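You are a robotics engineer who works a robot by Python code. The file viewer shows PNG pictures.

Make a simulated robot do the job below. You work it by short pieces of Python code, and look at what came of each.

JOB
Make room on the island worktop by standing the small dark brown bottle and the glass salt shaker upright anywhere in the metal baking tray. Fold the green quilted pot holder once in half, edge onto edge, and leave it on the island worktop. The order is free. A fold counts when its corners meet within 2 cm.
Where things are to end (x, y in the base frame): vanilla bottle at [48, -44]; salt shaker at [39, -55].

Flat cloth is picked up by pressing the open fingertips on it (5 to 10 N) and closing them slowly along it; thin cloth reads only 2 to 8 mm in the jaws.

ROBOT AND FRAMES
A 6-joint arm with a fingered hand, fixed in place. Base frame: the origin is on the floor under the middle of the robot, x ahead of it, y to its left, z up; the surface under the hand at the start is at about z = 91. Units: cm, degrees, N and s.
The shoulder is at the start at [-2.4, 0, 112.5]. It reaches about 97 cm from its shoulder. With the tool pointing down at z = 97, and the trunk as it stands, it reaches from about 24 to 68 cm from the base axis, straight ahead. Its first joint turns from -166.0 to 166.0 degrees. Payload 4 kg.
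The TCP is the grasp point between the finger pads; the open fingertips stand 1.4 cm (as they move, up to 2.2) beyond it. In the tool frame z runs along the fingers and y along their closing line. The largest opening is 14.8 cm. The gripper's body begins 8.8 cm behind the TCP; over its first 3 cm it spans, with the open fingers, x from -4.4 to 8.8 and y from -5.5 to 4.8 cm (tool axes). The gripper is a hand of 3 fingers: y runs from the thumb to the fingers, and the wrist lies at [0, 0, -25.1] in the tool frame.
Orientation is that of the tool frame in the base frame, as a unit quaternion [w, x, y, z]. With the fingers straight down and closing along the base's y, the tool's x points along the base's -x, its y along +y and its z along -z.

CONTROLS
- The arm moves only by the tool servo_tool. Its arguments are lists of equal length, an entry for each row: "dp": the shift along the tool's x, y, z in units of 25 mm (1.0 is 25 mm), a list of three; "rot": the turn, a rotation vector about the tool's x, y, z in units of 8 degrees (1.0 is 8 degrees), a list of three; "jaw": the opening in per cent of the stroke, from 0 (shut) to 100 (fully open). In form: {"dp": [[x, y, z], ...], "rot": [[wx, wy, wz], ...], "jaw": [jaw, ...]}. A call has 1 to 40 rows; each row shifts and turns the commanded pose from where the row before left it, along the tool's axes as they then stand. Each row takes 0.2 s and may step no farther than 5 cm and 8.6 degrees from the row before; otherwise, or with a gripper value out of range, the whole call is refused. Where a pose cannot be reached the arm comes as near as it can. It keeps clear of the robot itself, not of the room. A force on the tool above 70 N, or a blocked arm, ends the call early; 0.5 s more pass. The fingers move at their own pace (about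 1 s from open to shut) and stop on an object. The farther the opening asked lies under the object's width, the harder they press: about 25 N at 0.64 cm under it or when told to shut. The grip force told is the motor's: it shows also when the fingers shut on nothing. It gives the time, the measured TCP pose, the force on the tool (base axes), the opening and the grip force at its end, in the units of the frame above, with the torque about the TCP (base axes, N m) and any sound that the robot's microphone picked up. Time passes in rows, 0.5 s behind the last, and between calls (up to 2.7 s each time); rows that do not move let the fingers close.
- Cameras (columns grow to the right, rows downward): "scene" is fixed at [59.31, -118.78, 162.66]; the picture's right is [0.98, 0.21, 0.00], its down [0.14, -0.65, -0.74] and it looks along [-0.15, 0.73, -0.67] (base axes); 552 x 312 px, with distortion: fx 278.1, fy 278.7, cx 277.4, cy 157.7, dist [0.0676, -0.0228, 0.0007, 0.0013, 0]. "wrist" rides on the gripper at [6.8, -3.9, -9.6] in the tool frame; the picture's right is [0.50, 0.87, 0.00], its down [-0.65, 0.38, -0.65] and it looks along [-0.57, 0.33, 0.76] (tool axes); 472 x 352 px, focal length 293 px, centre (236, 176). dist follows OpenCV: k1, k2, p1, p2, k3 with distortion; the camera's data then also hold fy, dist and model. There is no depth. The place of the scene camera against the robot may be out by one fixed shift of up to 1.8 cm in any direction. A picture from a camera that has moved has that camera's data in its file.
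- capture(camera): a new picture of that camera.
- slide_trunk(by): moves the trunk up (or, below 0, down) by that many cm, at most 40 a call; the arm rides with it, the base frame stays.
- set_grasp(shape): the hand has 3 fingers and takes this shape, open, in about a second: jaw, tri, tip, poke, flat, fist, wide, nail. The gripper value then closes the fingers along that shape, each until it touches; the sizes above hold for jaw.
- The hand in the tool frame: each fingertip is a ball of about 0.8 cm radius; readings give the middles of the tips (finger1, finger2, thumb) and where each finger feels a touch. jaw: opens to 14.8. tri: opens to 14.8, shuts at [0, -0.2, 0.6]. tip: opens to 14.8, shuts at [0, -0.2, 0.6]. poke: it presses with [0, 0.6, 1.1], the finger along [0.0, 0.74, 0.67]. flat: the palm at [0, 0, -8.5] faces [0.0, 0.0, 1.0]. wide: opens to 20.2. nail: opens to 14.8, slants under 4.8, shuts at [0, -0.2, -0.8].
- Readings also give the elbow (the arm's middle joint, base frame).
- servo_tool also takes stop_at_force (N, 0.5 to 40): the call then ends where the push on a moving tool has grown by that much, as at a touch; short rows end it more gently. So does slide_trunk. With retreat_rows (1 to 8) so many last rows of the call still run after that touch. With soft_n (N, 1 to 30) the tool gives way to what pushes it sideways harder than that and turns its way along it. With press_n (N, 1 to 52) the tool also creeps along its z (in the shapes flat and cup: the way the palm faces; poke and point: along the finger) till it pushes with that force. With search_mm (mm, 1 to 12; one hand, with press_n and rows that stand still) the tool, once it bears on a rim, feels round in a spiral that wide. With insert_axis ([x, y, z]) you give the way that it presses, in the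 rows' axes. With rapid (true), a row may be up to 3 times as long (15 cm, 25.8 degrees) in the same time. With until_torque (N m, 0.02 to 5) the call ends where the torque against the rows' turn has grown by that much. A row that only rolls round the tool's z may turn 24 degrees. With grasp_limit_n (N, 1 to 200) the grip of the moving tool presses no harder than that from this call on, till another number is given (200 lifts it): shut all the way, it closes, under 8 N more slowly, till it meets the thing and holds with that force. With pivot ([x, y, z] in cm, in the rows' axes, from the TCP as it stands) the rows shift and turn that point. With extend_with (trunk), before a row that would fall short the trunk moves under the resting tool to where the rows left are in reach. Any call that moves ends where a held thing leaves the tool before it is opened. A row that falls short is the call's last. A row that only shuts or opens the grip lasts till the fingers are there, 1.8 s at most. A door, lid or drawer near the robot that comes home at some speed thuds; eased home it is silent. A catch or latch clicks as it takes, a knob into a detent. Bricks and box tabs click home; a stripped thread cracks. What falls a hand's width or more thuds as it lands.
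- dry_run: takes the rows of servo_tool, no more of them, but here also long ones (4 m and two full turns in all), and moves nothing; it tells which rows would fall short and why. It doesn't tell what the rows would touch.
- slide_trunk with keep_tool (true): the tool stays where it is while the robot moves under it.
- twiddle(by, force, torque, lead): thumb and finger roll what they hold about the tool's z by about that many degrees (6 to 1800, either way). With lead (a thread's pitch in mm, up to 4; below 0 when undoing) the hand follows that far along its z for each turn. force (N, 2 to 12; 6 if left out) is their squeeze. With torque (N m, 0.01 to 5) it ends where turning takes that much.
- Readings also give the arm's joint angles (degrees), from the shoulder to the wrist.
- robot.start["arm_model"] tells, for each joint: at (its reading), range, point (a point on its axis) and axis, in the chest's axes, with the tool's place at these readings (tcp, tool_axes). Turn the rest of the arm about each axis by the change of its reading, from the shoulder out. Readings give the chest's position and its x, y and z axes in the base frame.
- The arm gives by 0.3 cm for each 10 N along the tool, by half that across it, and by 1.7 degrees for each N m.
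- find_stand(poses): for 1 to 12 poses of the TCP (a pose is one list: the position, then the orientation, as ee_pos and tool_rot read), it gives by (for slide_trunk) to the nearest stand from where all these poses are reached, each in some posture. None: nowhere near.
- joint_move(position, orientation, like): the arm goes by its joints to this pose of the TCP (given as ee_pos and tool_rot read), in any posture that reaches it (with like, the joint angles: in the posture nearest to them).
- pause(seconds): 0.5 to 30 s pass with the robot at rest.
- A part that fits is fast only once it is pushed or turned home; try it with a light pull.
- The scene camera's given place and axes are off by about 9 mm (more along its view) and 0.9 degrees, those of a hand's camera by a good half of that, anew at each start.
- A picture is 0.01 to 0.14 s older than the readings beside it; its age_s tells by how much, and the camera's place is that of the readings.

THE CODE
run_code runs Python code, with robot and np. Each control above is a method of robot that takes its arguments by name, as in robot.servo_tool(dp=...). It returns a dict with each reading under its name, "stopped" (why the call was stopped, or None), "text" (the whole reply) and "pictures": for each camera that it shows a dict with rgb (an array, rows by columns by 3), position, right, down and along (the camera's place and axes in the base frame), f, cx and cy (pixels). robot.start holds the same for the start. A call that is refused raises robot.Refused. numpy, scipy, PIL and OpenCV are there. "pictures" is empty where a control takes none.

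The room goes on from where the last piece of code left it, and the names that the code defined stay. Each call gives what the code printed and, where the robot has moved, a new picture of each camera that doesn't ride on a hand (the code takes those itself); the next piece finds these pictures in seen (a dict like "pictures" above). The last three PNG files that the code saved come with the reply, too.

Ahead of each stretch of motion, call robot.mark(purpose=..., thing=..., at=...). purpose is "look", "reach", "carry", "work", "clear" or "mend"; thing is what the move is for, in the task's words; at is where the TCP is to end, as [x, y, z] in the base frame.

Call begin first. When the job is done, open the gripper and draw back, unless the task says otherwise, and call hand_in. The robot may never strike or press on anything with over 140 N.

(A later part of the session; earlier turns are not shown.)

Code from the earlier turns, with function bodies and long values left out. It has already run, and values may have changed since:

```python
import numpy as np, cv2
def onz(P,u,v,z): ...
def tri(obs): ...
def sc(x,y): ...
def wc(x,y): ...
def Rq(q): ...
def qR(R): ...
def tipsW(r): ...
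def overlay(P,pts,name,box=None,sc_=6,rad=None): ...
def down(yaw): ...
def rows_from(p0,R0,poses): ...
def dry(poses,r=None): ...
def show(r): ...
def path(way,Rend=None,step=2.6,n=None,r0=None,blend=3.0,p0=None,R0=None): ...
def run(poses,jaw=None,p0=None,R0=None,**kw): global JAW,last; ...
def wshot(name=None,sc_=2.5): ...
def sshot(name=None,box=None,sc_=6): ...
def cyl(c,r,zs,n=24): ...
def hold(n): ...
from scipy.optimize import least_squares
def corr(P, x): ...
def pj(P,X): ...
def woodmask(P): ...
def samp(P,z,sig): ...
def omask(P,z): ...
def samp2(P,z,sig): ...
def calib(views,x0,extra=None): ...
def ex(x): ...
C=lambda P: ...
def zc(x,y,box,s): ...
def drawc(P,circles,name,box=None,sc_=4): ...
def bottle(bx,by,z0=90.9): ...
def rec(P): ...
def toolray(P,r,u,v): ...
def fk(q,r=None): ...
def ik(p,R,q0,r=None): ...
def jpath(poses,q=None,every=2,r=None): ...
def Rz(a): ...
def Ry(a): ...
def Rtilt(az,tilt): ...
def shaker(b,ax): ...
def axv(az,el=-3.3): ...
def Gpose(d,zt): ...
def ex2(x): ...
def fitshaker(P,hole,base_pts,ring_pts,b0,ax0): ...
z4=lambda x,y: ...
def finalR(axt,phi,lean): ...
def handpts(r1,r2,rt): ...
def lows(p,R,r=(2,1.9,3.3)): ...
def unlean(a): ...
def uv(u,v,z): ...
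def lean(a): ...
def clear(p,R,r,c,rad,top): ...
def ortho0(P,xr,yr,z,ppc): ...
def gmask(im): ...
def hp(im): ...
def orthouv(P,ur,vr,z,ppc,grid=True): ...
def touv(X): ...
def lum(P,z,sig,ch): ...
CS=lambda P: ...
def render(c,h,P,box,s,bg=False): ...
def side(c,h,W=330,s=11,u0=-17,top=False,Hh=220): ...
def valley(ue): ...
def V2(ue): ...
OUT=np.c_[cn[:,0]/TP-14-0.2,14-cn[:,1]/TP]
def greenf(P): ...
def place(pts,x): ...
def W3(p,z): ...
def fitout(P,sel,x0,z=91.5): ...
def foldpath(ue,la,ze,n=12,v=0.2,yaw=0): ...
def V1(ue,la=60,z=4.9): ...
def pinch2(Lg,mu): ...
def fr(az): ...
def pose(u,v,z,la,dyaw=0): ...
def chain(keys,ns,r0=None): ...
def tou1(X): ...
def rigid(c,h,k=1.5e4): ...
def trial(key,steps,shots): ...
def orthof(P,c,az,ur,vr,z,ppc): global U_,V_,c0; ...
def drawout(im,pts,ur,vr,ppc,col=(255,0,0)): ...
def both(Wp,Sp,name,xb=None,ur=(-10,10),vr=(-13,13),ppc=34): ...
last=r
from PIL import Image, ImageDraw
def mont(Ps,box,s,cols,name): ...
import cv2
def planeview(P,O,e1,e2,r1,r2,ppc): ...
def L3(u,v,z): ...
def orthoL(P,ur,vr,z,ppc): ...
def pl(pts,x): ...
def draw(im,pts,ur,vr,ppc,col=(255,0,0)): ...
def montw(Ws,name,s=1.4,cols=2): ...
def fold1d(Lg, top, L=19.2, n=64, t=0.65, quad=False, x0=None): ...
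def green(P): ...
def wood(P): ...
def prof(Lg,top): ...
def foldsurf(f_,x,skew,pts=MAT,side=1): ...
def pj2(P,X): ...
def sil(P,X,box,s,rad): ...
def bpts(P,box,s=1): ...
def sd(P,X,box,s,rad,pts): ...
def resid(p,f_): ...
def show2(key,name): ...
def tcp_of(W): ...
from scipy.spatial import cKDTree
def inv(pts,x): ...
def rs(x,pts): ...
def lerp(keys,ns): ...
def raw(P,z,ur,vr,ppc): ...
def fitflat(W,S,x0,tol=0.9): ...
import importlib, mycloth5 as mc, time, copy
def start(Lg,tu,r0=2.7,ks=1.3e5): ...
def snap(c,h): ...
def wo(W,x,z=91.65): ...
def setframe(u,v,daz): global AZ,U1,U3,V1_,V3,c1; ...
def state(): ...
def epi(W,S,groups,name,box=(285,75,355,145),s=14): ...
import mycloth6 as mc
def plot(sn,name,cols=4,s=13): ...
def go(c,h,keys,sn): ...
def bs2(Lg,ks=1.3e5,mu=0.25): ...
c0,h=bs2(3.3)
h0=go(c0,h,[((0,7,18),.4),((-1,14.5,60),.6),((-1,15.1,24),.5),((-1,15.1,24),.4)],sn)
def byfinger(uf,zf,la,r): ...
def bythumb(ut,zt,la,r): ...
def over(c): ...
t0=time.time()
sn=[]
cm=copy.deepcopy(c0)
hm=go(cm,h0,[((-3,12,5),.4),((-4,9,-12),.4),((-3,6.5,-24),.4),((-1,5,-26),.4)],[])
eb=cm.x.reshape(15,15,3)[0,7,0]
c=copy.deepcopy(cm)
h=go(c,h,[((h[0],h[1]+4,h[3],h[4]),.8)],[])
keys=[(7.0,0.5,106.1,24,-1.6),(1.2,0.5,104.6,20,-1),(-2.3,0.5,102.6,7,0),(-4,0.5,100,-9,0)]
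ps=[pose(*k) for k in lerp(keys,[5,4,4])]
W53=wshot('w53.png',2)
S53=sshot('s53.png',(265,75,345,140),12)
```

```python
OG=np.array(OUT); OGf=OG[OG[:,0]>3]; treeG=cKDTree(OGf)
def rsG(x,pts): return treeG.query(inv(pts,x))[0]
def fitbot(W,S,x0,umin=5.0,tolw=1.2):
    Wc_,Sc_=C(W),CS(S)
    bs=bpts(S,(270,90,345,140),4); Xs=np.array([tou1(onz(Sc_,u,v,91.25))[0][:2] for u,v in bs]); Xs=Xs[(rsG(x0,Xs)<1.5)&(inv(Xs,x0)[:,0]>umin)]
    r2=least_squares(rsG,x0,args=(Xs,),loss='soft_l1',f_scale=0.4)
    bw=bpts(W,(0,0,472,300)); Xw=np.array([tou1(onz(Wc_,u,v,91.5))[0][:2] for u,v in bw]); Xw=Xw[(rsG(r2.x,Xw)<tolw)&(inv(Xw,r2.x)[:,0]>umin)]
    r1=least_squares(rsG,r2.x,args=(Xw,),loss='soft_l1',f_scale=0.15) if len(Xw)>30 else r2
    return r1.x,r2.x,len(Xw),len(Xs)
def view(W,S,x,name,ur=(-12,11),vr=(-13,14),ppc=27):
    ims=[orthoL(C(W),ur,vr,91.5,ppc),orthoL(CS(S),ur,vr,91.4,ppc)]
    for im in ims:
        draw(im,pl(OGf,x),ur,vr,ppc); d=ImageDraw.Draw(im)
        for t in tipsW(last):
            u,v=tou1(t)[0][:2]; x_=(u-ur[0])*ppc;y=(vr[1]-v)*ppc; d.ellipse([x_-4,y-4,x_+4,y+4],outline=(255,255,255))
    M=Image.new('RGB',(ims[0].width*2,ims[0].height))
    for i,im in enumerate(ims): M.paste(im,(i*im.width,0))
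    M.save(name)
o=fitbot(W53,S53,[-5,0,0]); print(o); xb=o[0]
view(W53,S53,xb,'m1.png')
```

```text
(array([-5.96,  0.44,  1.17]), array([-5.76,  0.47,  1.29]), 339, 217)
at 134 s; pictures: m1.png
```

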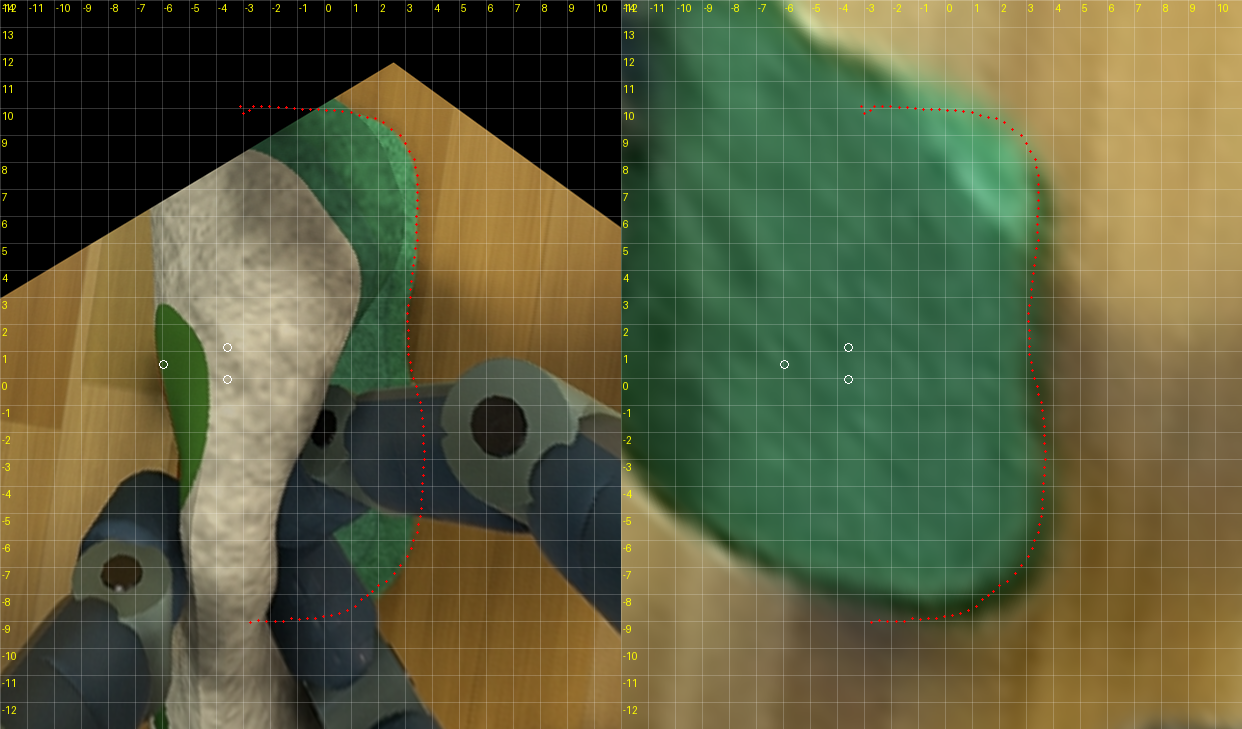

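```python
keys=[(-4.1,0.55,100.1,-9,0.6),(-2.4,0.6,97.6,-24,0),(-0.3,0.65,96.1,-27,-1),(2.6,0.7,95.3,-19,-2)]
ps=[pose(*k) for k in lerp(keys,[4,3,4])]
print(dry(ps))
robot.mark(purpose='work',thing='green quilted pot holder',at=[float(round(x,1)) for x in ps[-1][0]])
r=run(ps,jaw=0); state()
W54=wshot('w54.png',2); S54=sshot('s54.png',(270,80,345,140),13)
o=fitbot(W54,S54,xb); print(o); view(W54,S54,xb,'m1.png')
```

```text
every row is in reach
fingertips at the last pose, as now bent (base frame): [[55.1, -14.9, 94.7], [54.4, -15.9, 94.7], [52.8, -13.9, 95.1]]
{'stopped': None, 'time_s': 136.2, 'ee_pos': [54.34, -15.17, 95.1], 'tool_rot': [-0.153, 0.885, 0.435, -0.07], 'ft_force': [0.3, 0.0, 0.5], 'torque': [-0.03, 0.03, -0.04], 'finger_gap': 1.68, 'grasp_force': 16.2, 'fingertips': [[0.59, 0.6, 0.3], [-0.52, 0.56, 0.16], [-0.02, -1.77, 0.61]]}
{"joints allow a turn about the tool's z of": [150.0, -190.0]}
TCP [ 2.83  0.62 95.1 ] lean -19.4 roll 0.7 dyaw -0.8 cop u -1.18 v -8.40 tips [[3.3, 1.21, 94.62], [3.3, 0.09, 94.76], [0.96, 0.62, 95.11]]
(array([ -5.62,   0.62, -12.33]), array([-5.72,  0.4 ,  0.37]), 172, 222)
at 136 s; pictures: scene, w54.png, s54.png, m1.png
```

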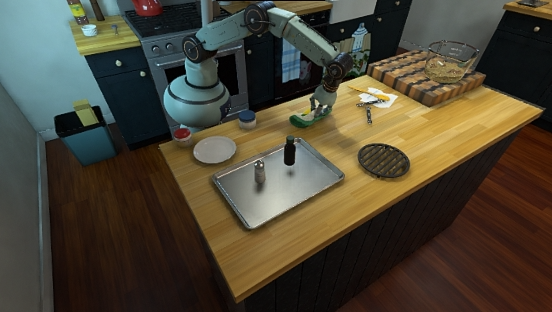

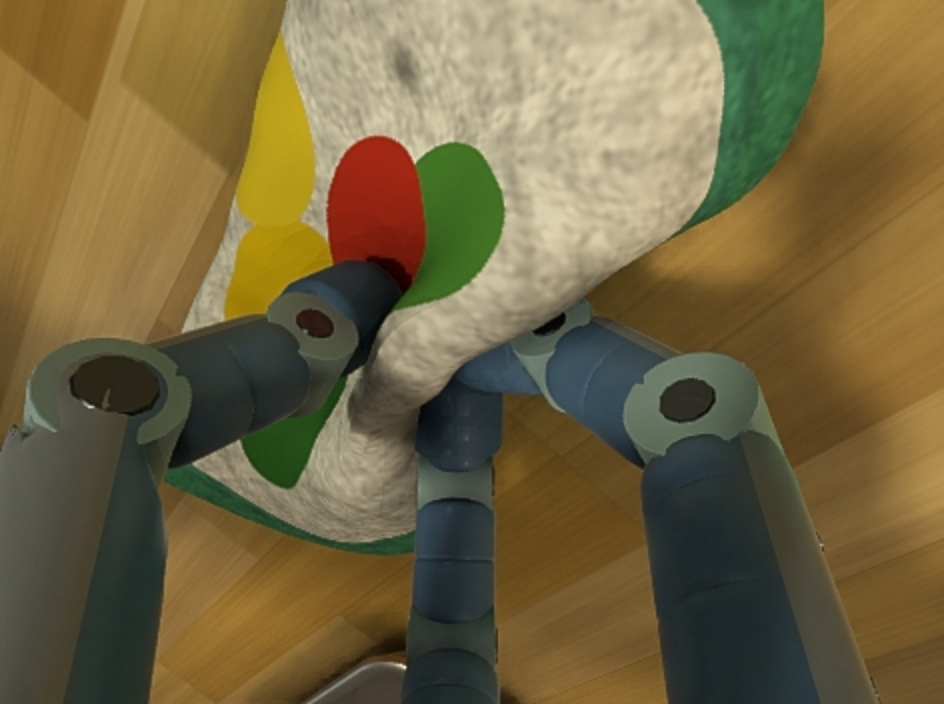

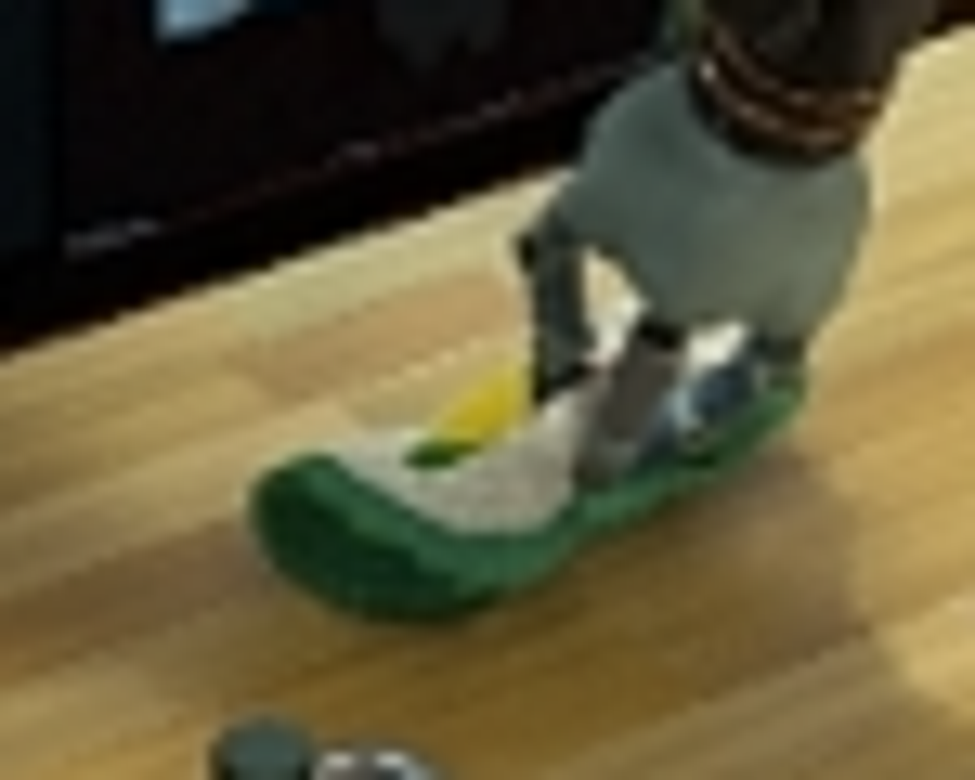

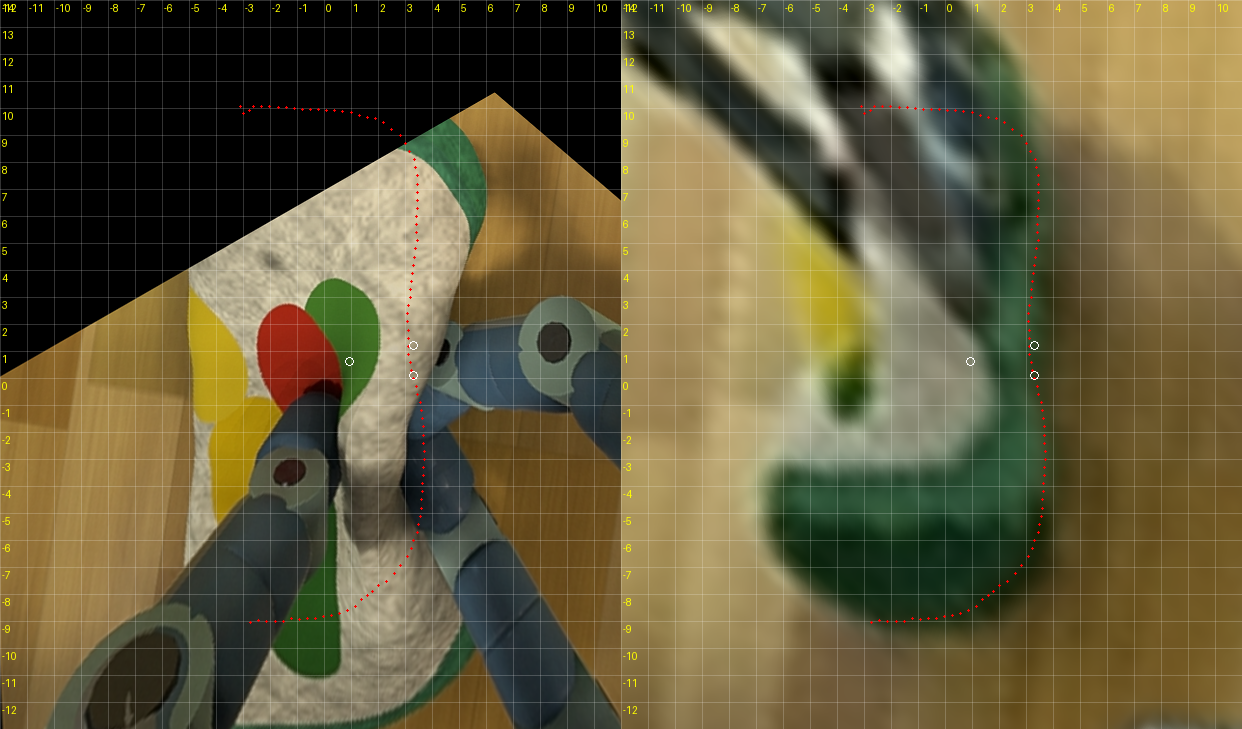

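```python
def bytip(u,v,z,la,dy,t):
    p,R=pose(u,v,z,la,dy); return (p-R.apply(np.array(t,float)),R)
th=(-0.02,-1.77,0.61)
keys=[(0.96,0.62,95.11,-19.4,-0.8),(1.0,0.65,94.1,-10,-1.5),(1.1,0.7,93.5,2,-2),(1.1,0.7,93.1,9,-2)]
ps=[bytip(*k,th) for k in lerp(keys,[2,2,2])]
robot.mark(purpose='work',thing='green quilted pot holder',at=[float(round(x,1)) for x in ps[-1][0]])
r=run(ps+[ps[-1]]*2,jaw=0); state()
W55=wshot('w55.png',2); S55=sshot('s55.png',(270,80,345,140),13)
o=fitbot(W55,S55,xb); print(o); view(W55,S55,xb,'m1.png')
```

```text
{'stopped': None, 'time_s': 137.8, 'ee_pos': [54.32, -15.01, 93.94], 'tool_rot': [0.07, 0.897, 0.436, 0.032], 'ft_force': [-0.8, 0.1, 0.1], 'torque': [0.06, 0.08, -0.02], 'finger_gap': 1.61, 'grasp_force': 15.6, 'fingertips': [[0.62, 0.77, 0.32], [-0.55, 0.84, 0.21], [0.05, -1.71, 0.5]]}
{'mean force': [-0.03, -0.21, 0.73], "joints allow a turn about the tool's z of": [140.0, -200.0]}
TCP [ 2.72  0.73 93.94] lean 8.8 roll -0.4 dyaw -1.2 cop u -100.00 v -0.20 tips [[3.54, 1.34, 93.74], [3.57, 0.17, 93.86], [1.1, 0.81, 93.18]]
(array([-5.35,  0.61,  5.86]), array([-5.45,  0.47,  3.74]), 303, 217)
at 138 s; pictures: scene, w55.png, s55.png, m1.png
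```

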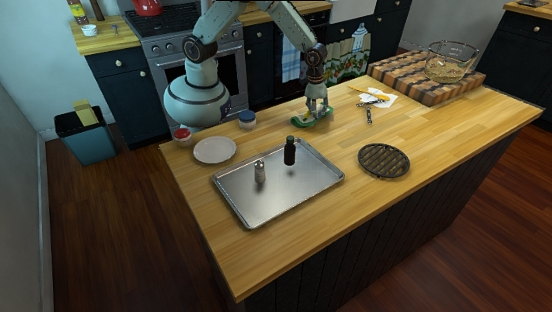

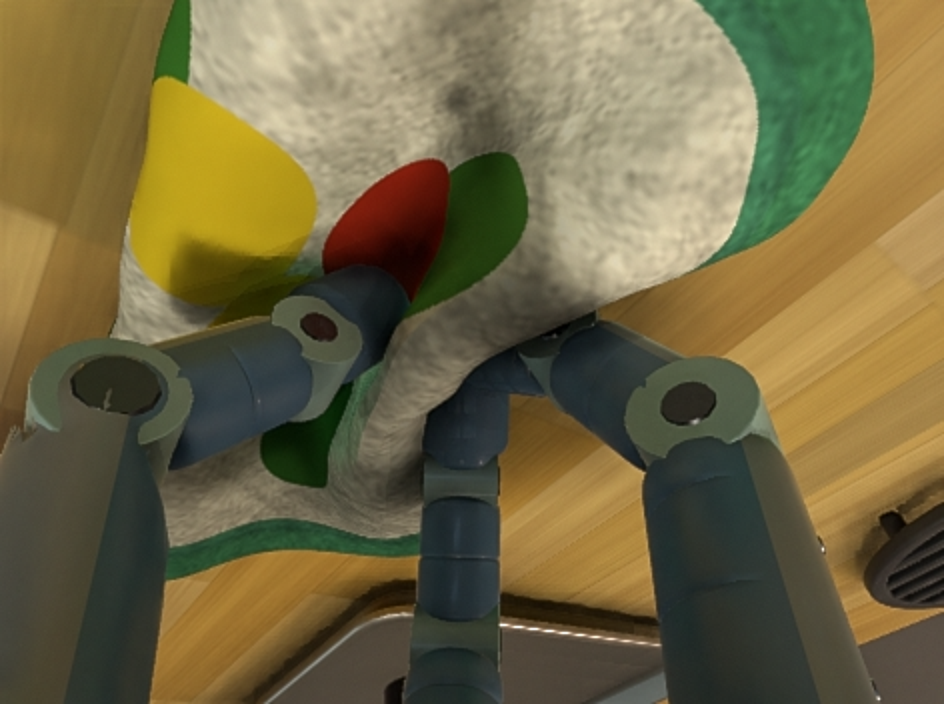

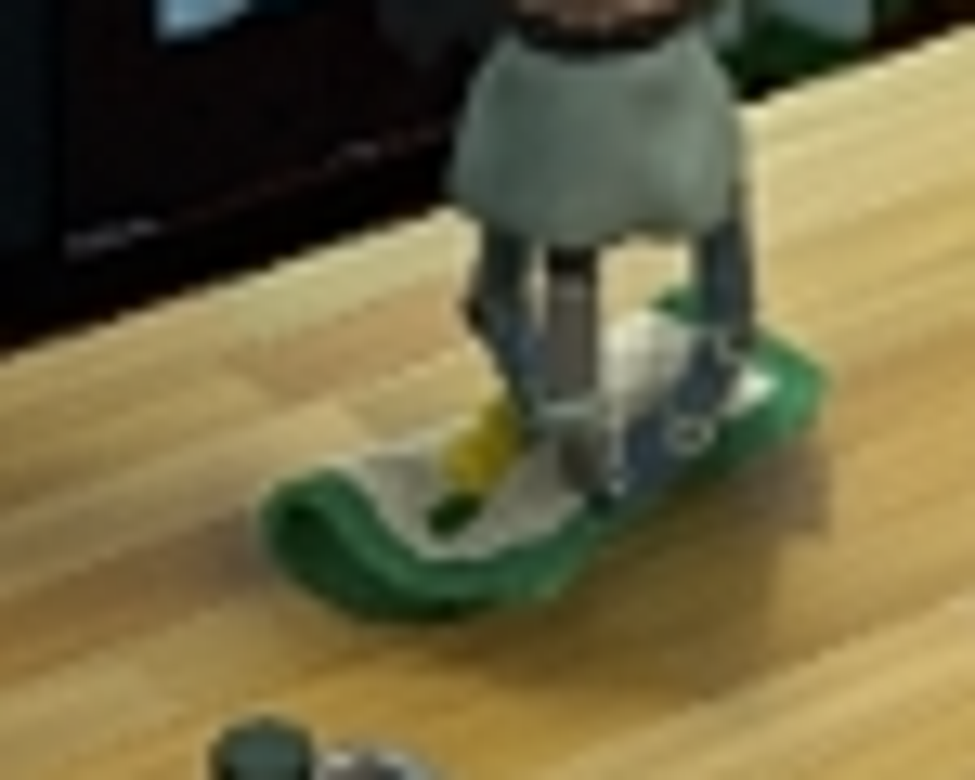

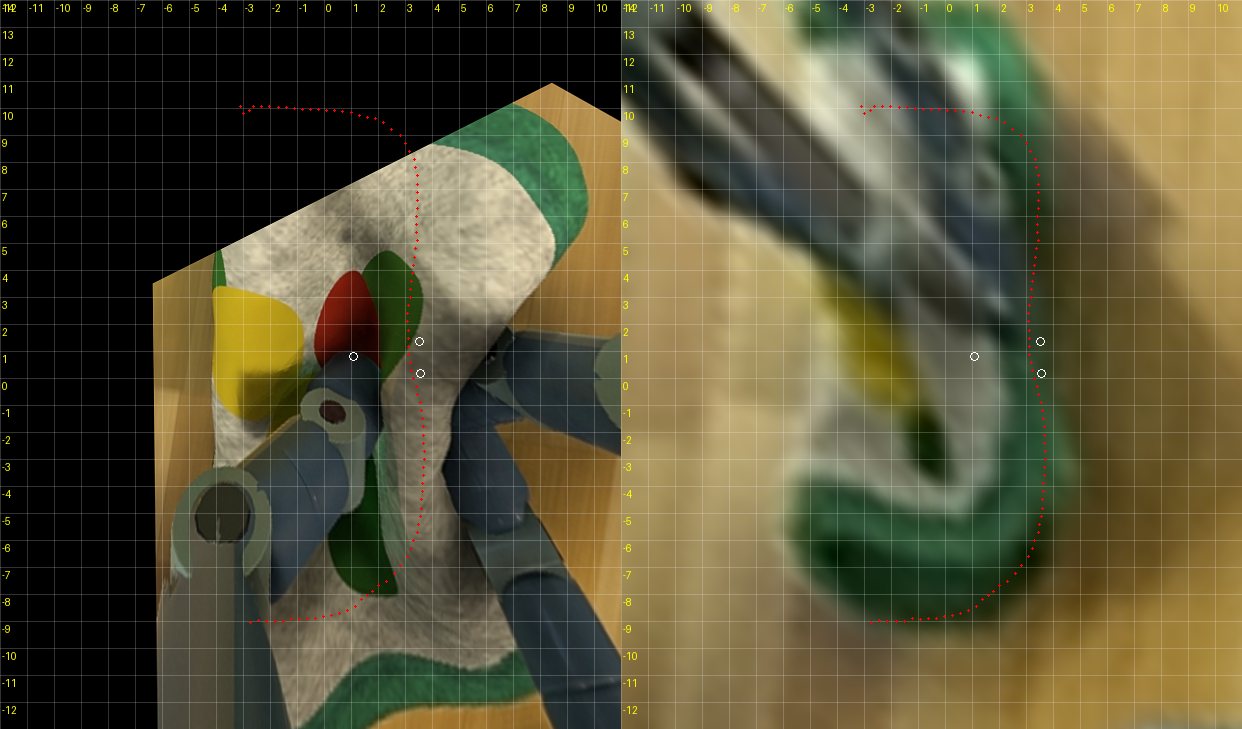

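```python
ks=[(2.72,0.72,93.62,9,-2),(2.72,0.72,93.58,9,-2),(2.72,0.72,93.62,9,-2),(2.72,0.72,93.72,9,-2),(2.72,0.72,93.82,9,-2),(2.72,0.72,93.82,9,-2)]
ps=[pose(*k) for k in ks]
robot.mark(purpose='work',thing='green quilted pot holder',at=[float(round(x,1)) for x in ps[-1][0]])
r=run(ps,jaw=[0,0,18,26,34,34]); state()
W56=wshot('w56.png',2); S56=sshot('s56.png',(270,80,345,140),13)
o=fitbot(W56,S56,xb); print(o); view(W56,S56,xb,'m1.png')
```

```text
{'stopped': None, 'time_s': 140.1, 'ee_pos': [54.34, -15.09, 93.88], 'tool_rot': [0.073, 0.896, 0.436, 0.03], 'ft_force': [-0.2, 0.1, 4.7], 'torque': [0.03, 0.14, -0.01], 'finger_gap': 5.09, 'grasp_force': 0.1, 'fingertips': [[2.67, 1.49, 0.44], [-2.54, 1.39, 0.39], [0.0, -3.03, 0.41]]}
{"joints allow a turn about the tool's z of": [140.0, -200.0]}
TCP [ 2.78  0.68 93.88] lean 9.0 roll -0.7 dyaw -1.2 cop u -2.76 v -1.28 tips [[4.37, 3.32, 93.65], [4.16, -1.89, 93.74], [-0.15, 0.73, 93.0]]
(array([ -1.86,   1.89, -18.7 ]), array([ -1.82,   2.56, -25.05]), 373, 54)
at 140 s; pictures: scene, w56.png, s56.png, m1.png
```

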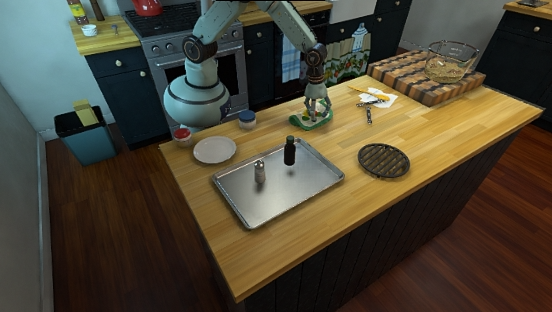

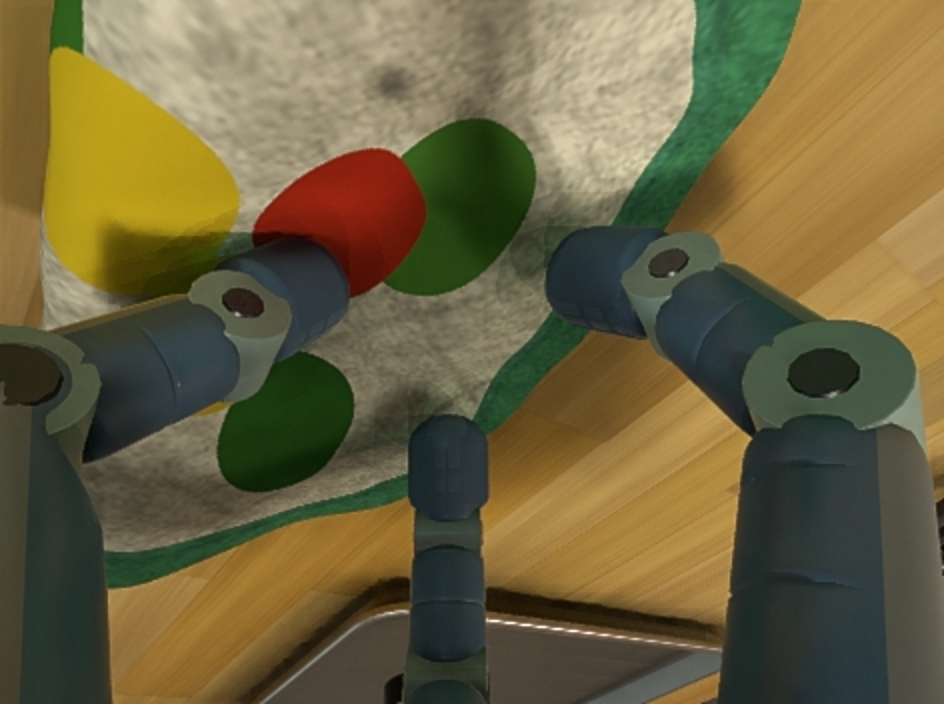

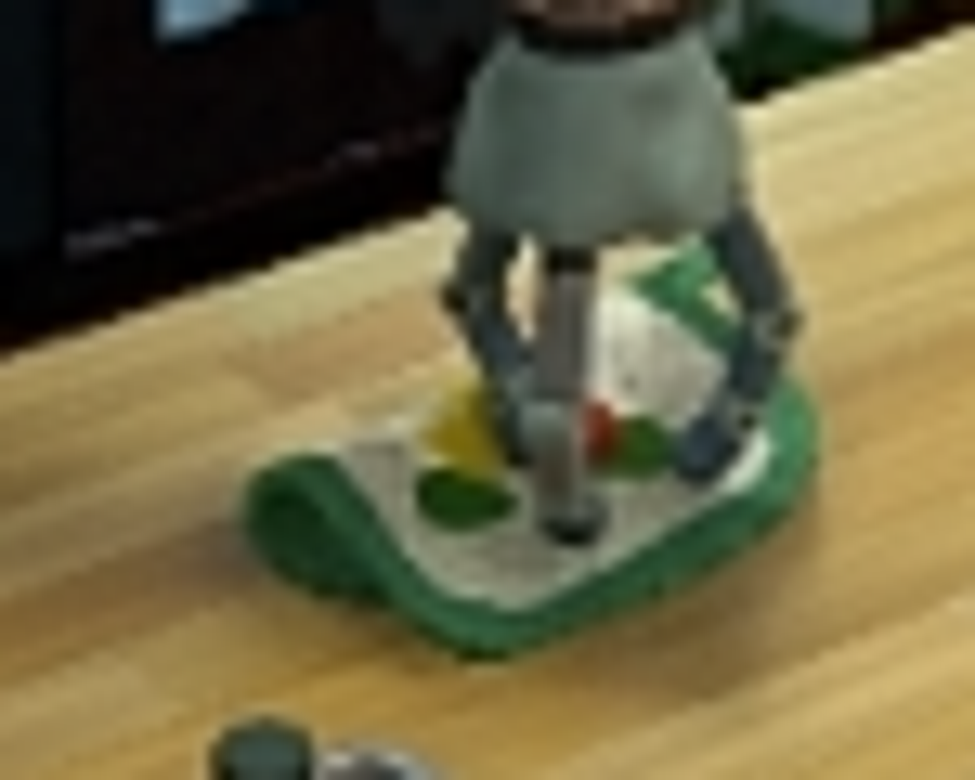

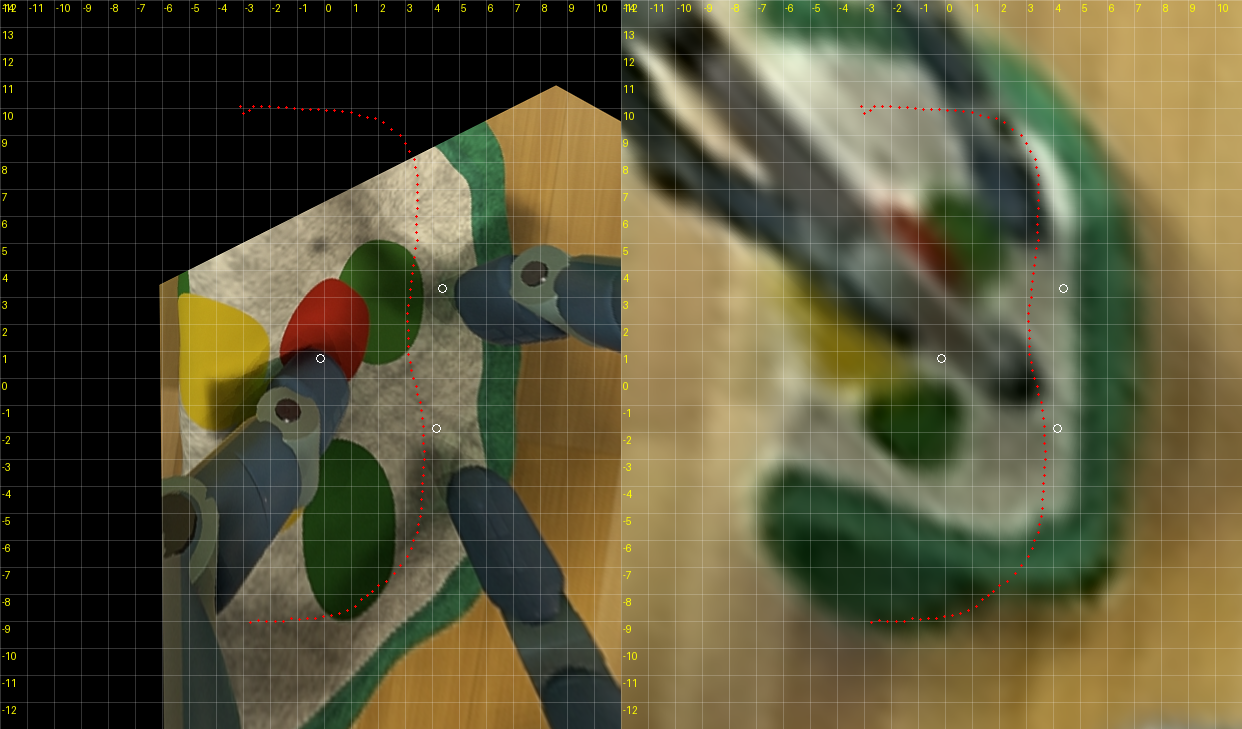

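```python
th=(0.0,-3.15,0.5)
keys=[(-0.25,0.72,93.0,9,-1.2),(-0.35,0.72,93.8,7,-1.5),(-1.1,0.7,94.4,4,-2),(-2.2,0.66,94.8,1,-2)]
ps=[bytip(*k,th) for k in lerp(keys,[2,2,3])]
robot.mark(purpose='work',thing='green quilted pot holder',at=[float(round(x,1)) for x in ps[-1][0]])
r=run(ps+[ps[-1]]*2,jaw=34); state()
W57=wshot('w57.png',2); S57=sshot('s57.png',(270,80,345,140),13)
xb=np.array([-7.0,0.45,1.2]); view(W57,S57,xb,'m1.png')
```

```text
{'stopped': None, 'time_s': 142.1, 'ee_pos': [52.79, -13.99, 95.42], 'tool_rot': [0.009, 0.897, 0.441, 0.005], 'ft_force': [0.0, 0.5, 0.6], 'torque': [0.01, -0.02, 0.01], 'finger_gap': 5.09, 'grasp_force': 0.1, 'fingertips': [[2.92, 1.55, 0.62], [-2.87, 1.63, 0.6], [-0.01, -3.28, 0.51]]}
{'mean force': [-0.32, -0.1, 0.13], "joints allow a turn about the tool's z of": [150.0, -190.0]}
TCP [ 0.88  0.63 95.42] lean 1.2 roll 0.0 dyaw -0.7 cop u 1.66 v 3.34 tips [[2.48, 3.53, 94.84], [2.49, -2.26, 94.85], [-2.39, 0.66, 94.84]]
at 142 s; pictures: scene, w57.png, s57.png, m1.png
```

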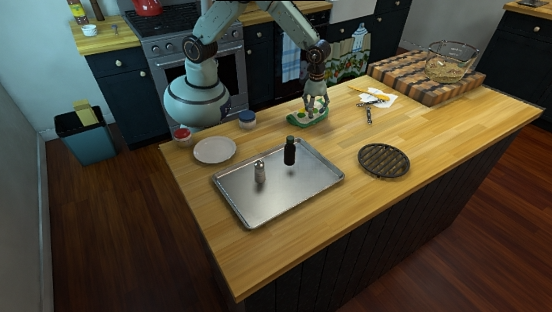

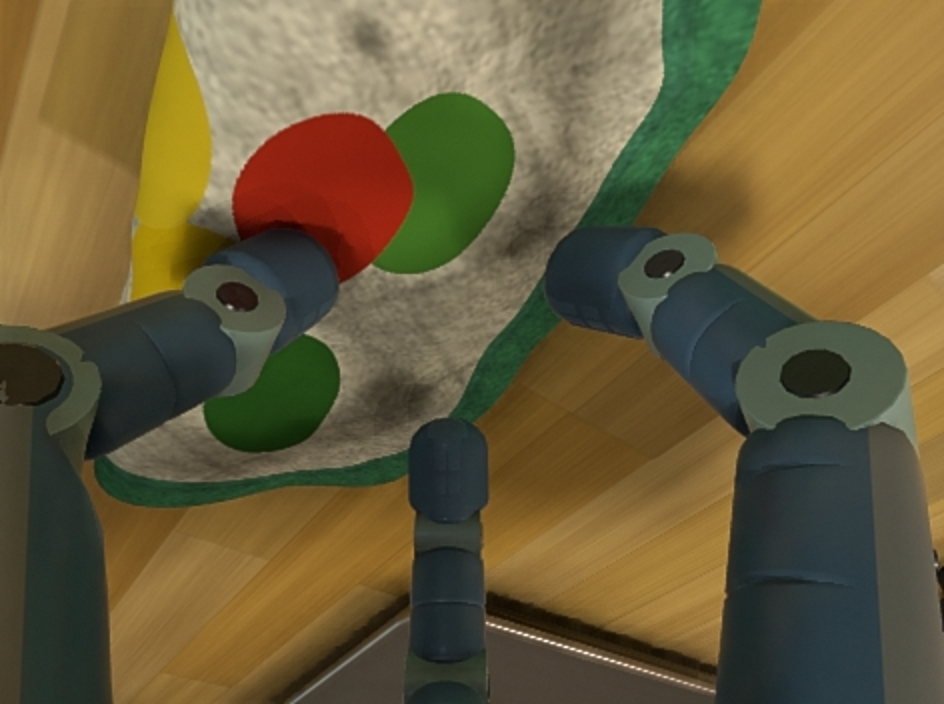

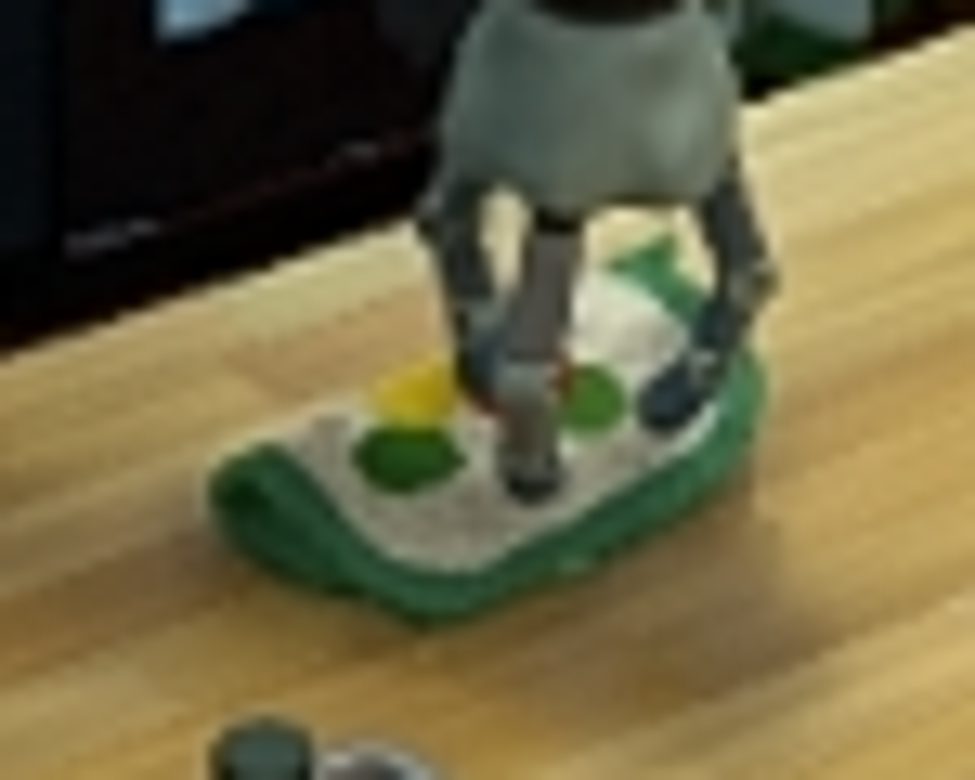

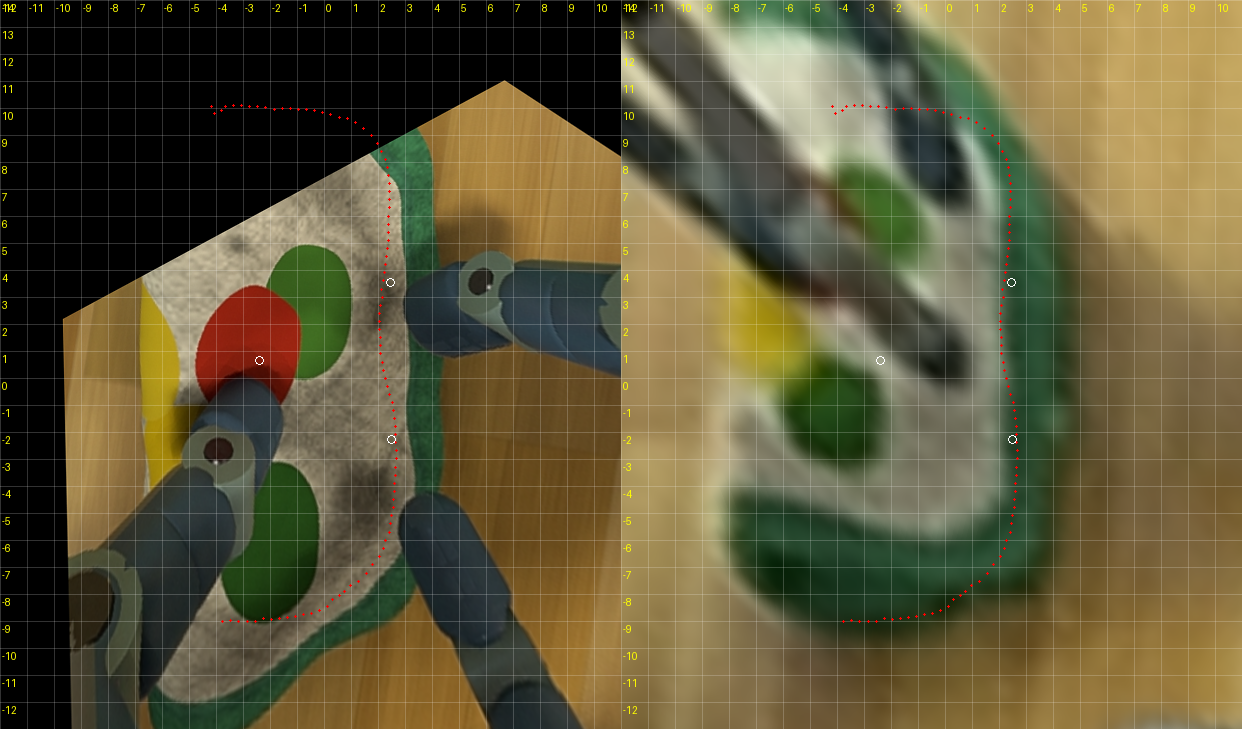

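```python
def redc(W):
    a=W['rgb'].astype(float); m=((a[...,0]>a[...,1]*2.2)&(a[...,0]>a[...,2]*2.2)&(a[...,0]>60)).astype(np.uint8)
    n,l,st,ce=cv2.connectedComponentsWithStats(m); i=1+np.argmax(st[1:,4]); return st[i],np.round(ce[i],1)
print(redc(W57))
ps=[pose(0.88,0.63,95.42+dz,1,-2) for dz in (0.2,0.4,0.6,0.8,1.0)]
robot.mark(purpose='clear',thing='green quilted pot holder',at=[float(round(x,1)) for x in ps[-1][0]])
r=run(ps,jaw=34); state()
W58=wshot('w58.png',2); S58=sshot('s58.png',(270,80,345,140),13); print(redc(W58))
view(W58,S58,xb,'m1.png')
```

```text
(array([ 116,   57,   90,   84, 4720], dtype=int32), array([164. ,  93.3]))
{'stopped': None, 'time_s': 143.4, 'ee_pos': [52.8, -13.96, 96.22], 'tool_rot': [0.007, 0.899, 0.437, 0.007], 'ft_force': [0.6, 0.1, 0.0], 'torque': [-0.03, 0.02, 0.01], 'finger_gap': 5.09, 'grasp_force': 0.1, 'fingertips': [[2.92, 1.55, 0.62], [-2.87, 1.63, 0.6], [-0.01, -3.28, 0.51]]}
{"joints allow a turn about the tool's z of": [150.0, -190.0]}
TCP [ 0.87  0.66 96.22] lean 1.1 roll 0.3 dyaw -1.2 cop u 207.07 v -3599.60 tips [[2.49, 3.55, 95.65], [2.45, -2.24, 95.63], [-2.4, 0.72, 95.65]]
(array([ 116,   50,   90,   93, 5444], dtype=int32), array([162.3,  89.9]))
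at 143 s; pictures: scene, w58.png, s58.png, m1.png
```

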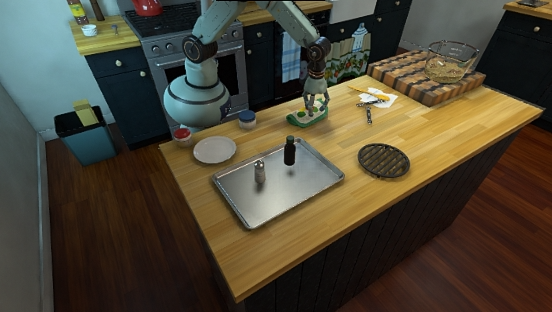

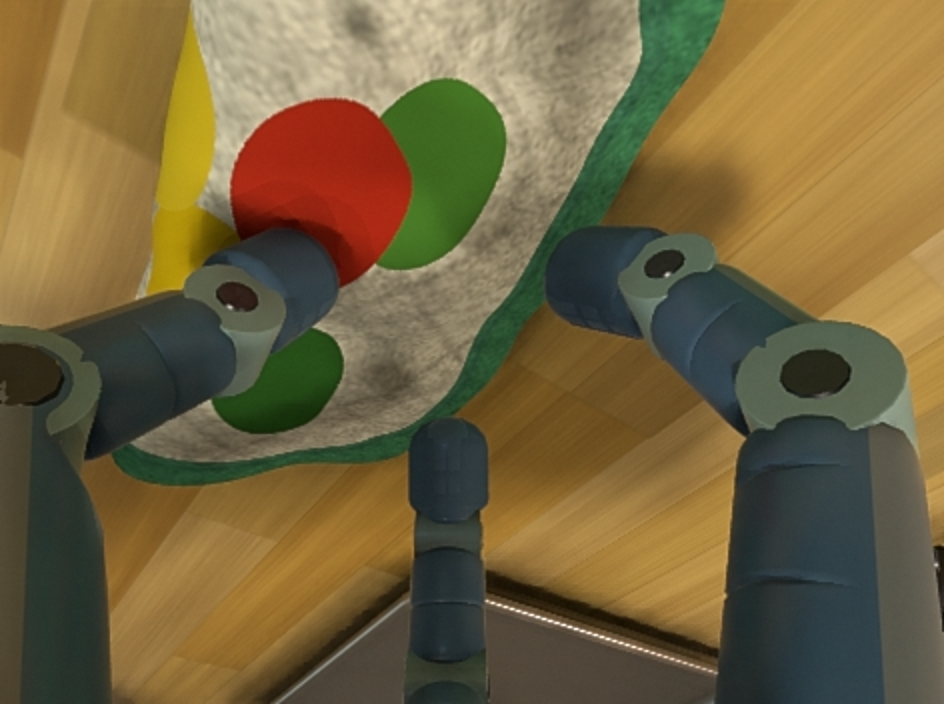

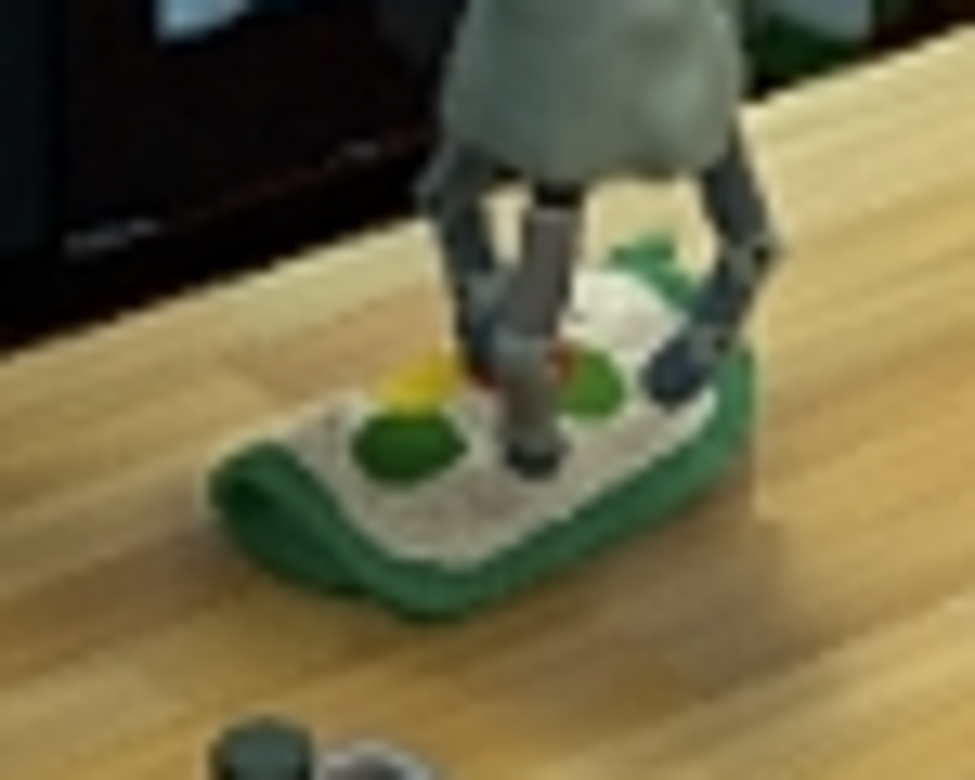

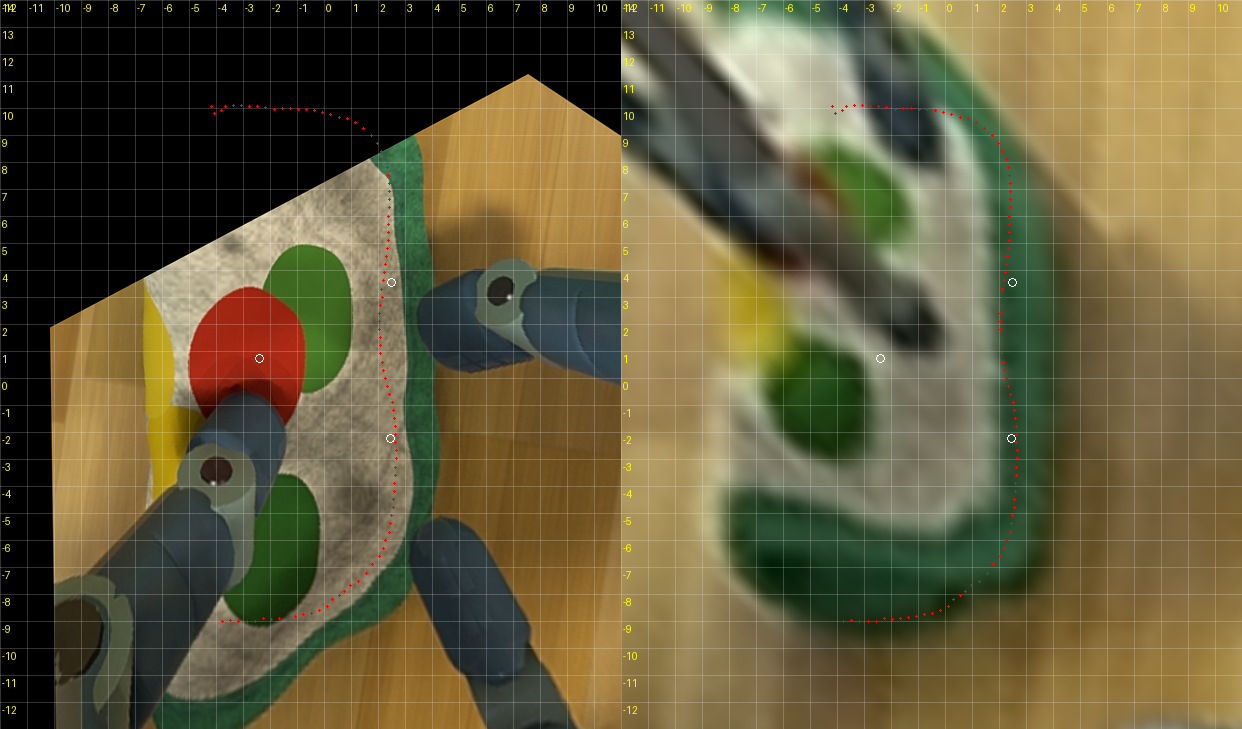

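```python
ps=[pose(0.9,0.63,96.4+dz,1,-2) for dz in (0.2,0.4,0.6,0.8)]
robot.mark(purpose='clear',thing='green quilted pot holder',at=[float(round(x,1)) for x in ps[-1][0]])
r=run(ps,jaw=34); state()
W59=wshot('w59.png',2); S59=sshot('s59.png',(270,80,345,140),13); print(redc(W59))
view(W59,S59,xb,'m1.png')
```

```text
{'stopped': None, 'time_s': 144.4, 'ee_pos': [52.73, -13.88, 97.29], 'tool_rot': [0.008, 0.9, 0.436, 0.002], 'ft_force': [-0.6, 0.7, -0.7], 'torque': [-0.01, 0.0, -0.02], 'finger_gap': 5.09, 'grasp_force': 0.1, 'fingertips': [[2.92, 1.55, 0.62], [-2.87, 1.63, 0.6], [-0.01, -3.28, 0.51]]}
{"joints allow a turn about the tool's z of": [150.0, -190.0]}
TCP [ 0.77  0.68 97.29] lean 0.9 roll -0.2 dyaw -1.3 cop u 601.57 v -798.82 tips [[2.39, 3.56, 96.69], [2.34, -2.23, 96.73], [-2.5, 0.74, 96.73]]
(array([ 123,   41,   84,   92, 5478], dtype=int32), array([165.5,  82.9]))
at 144 s; pictures: scene, w59.png, s59.png, m1.png
```

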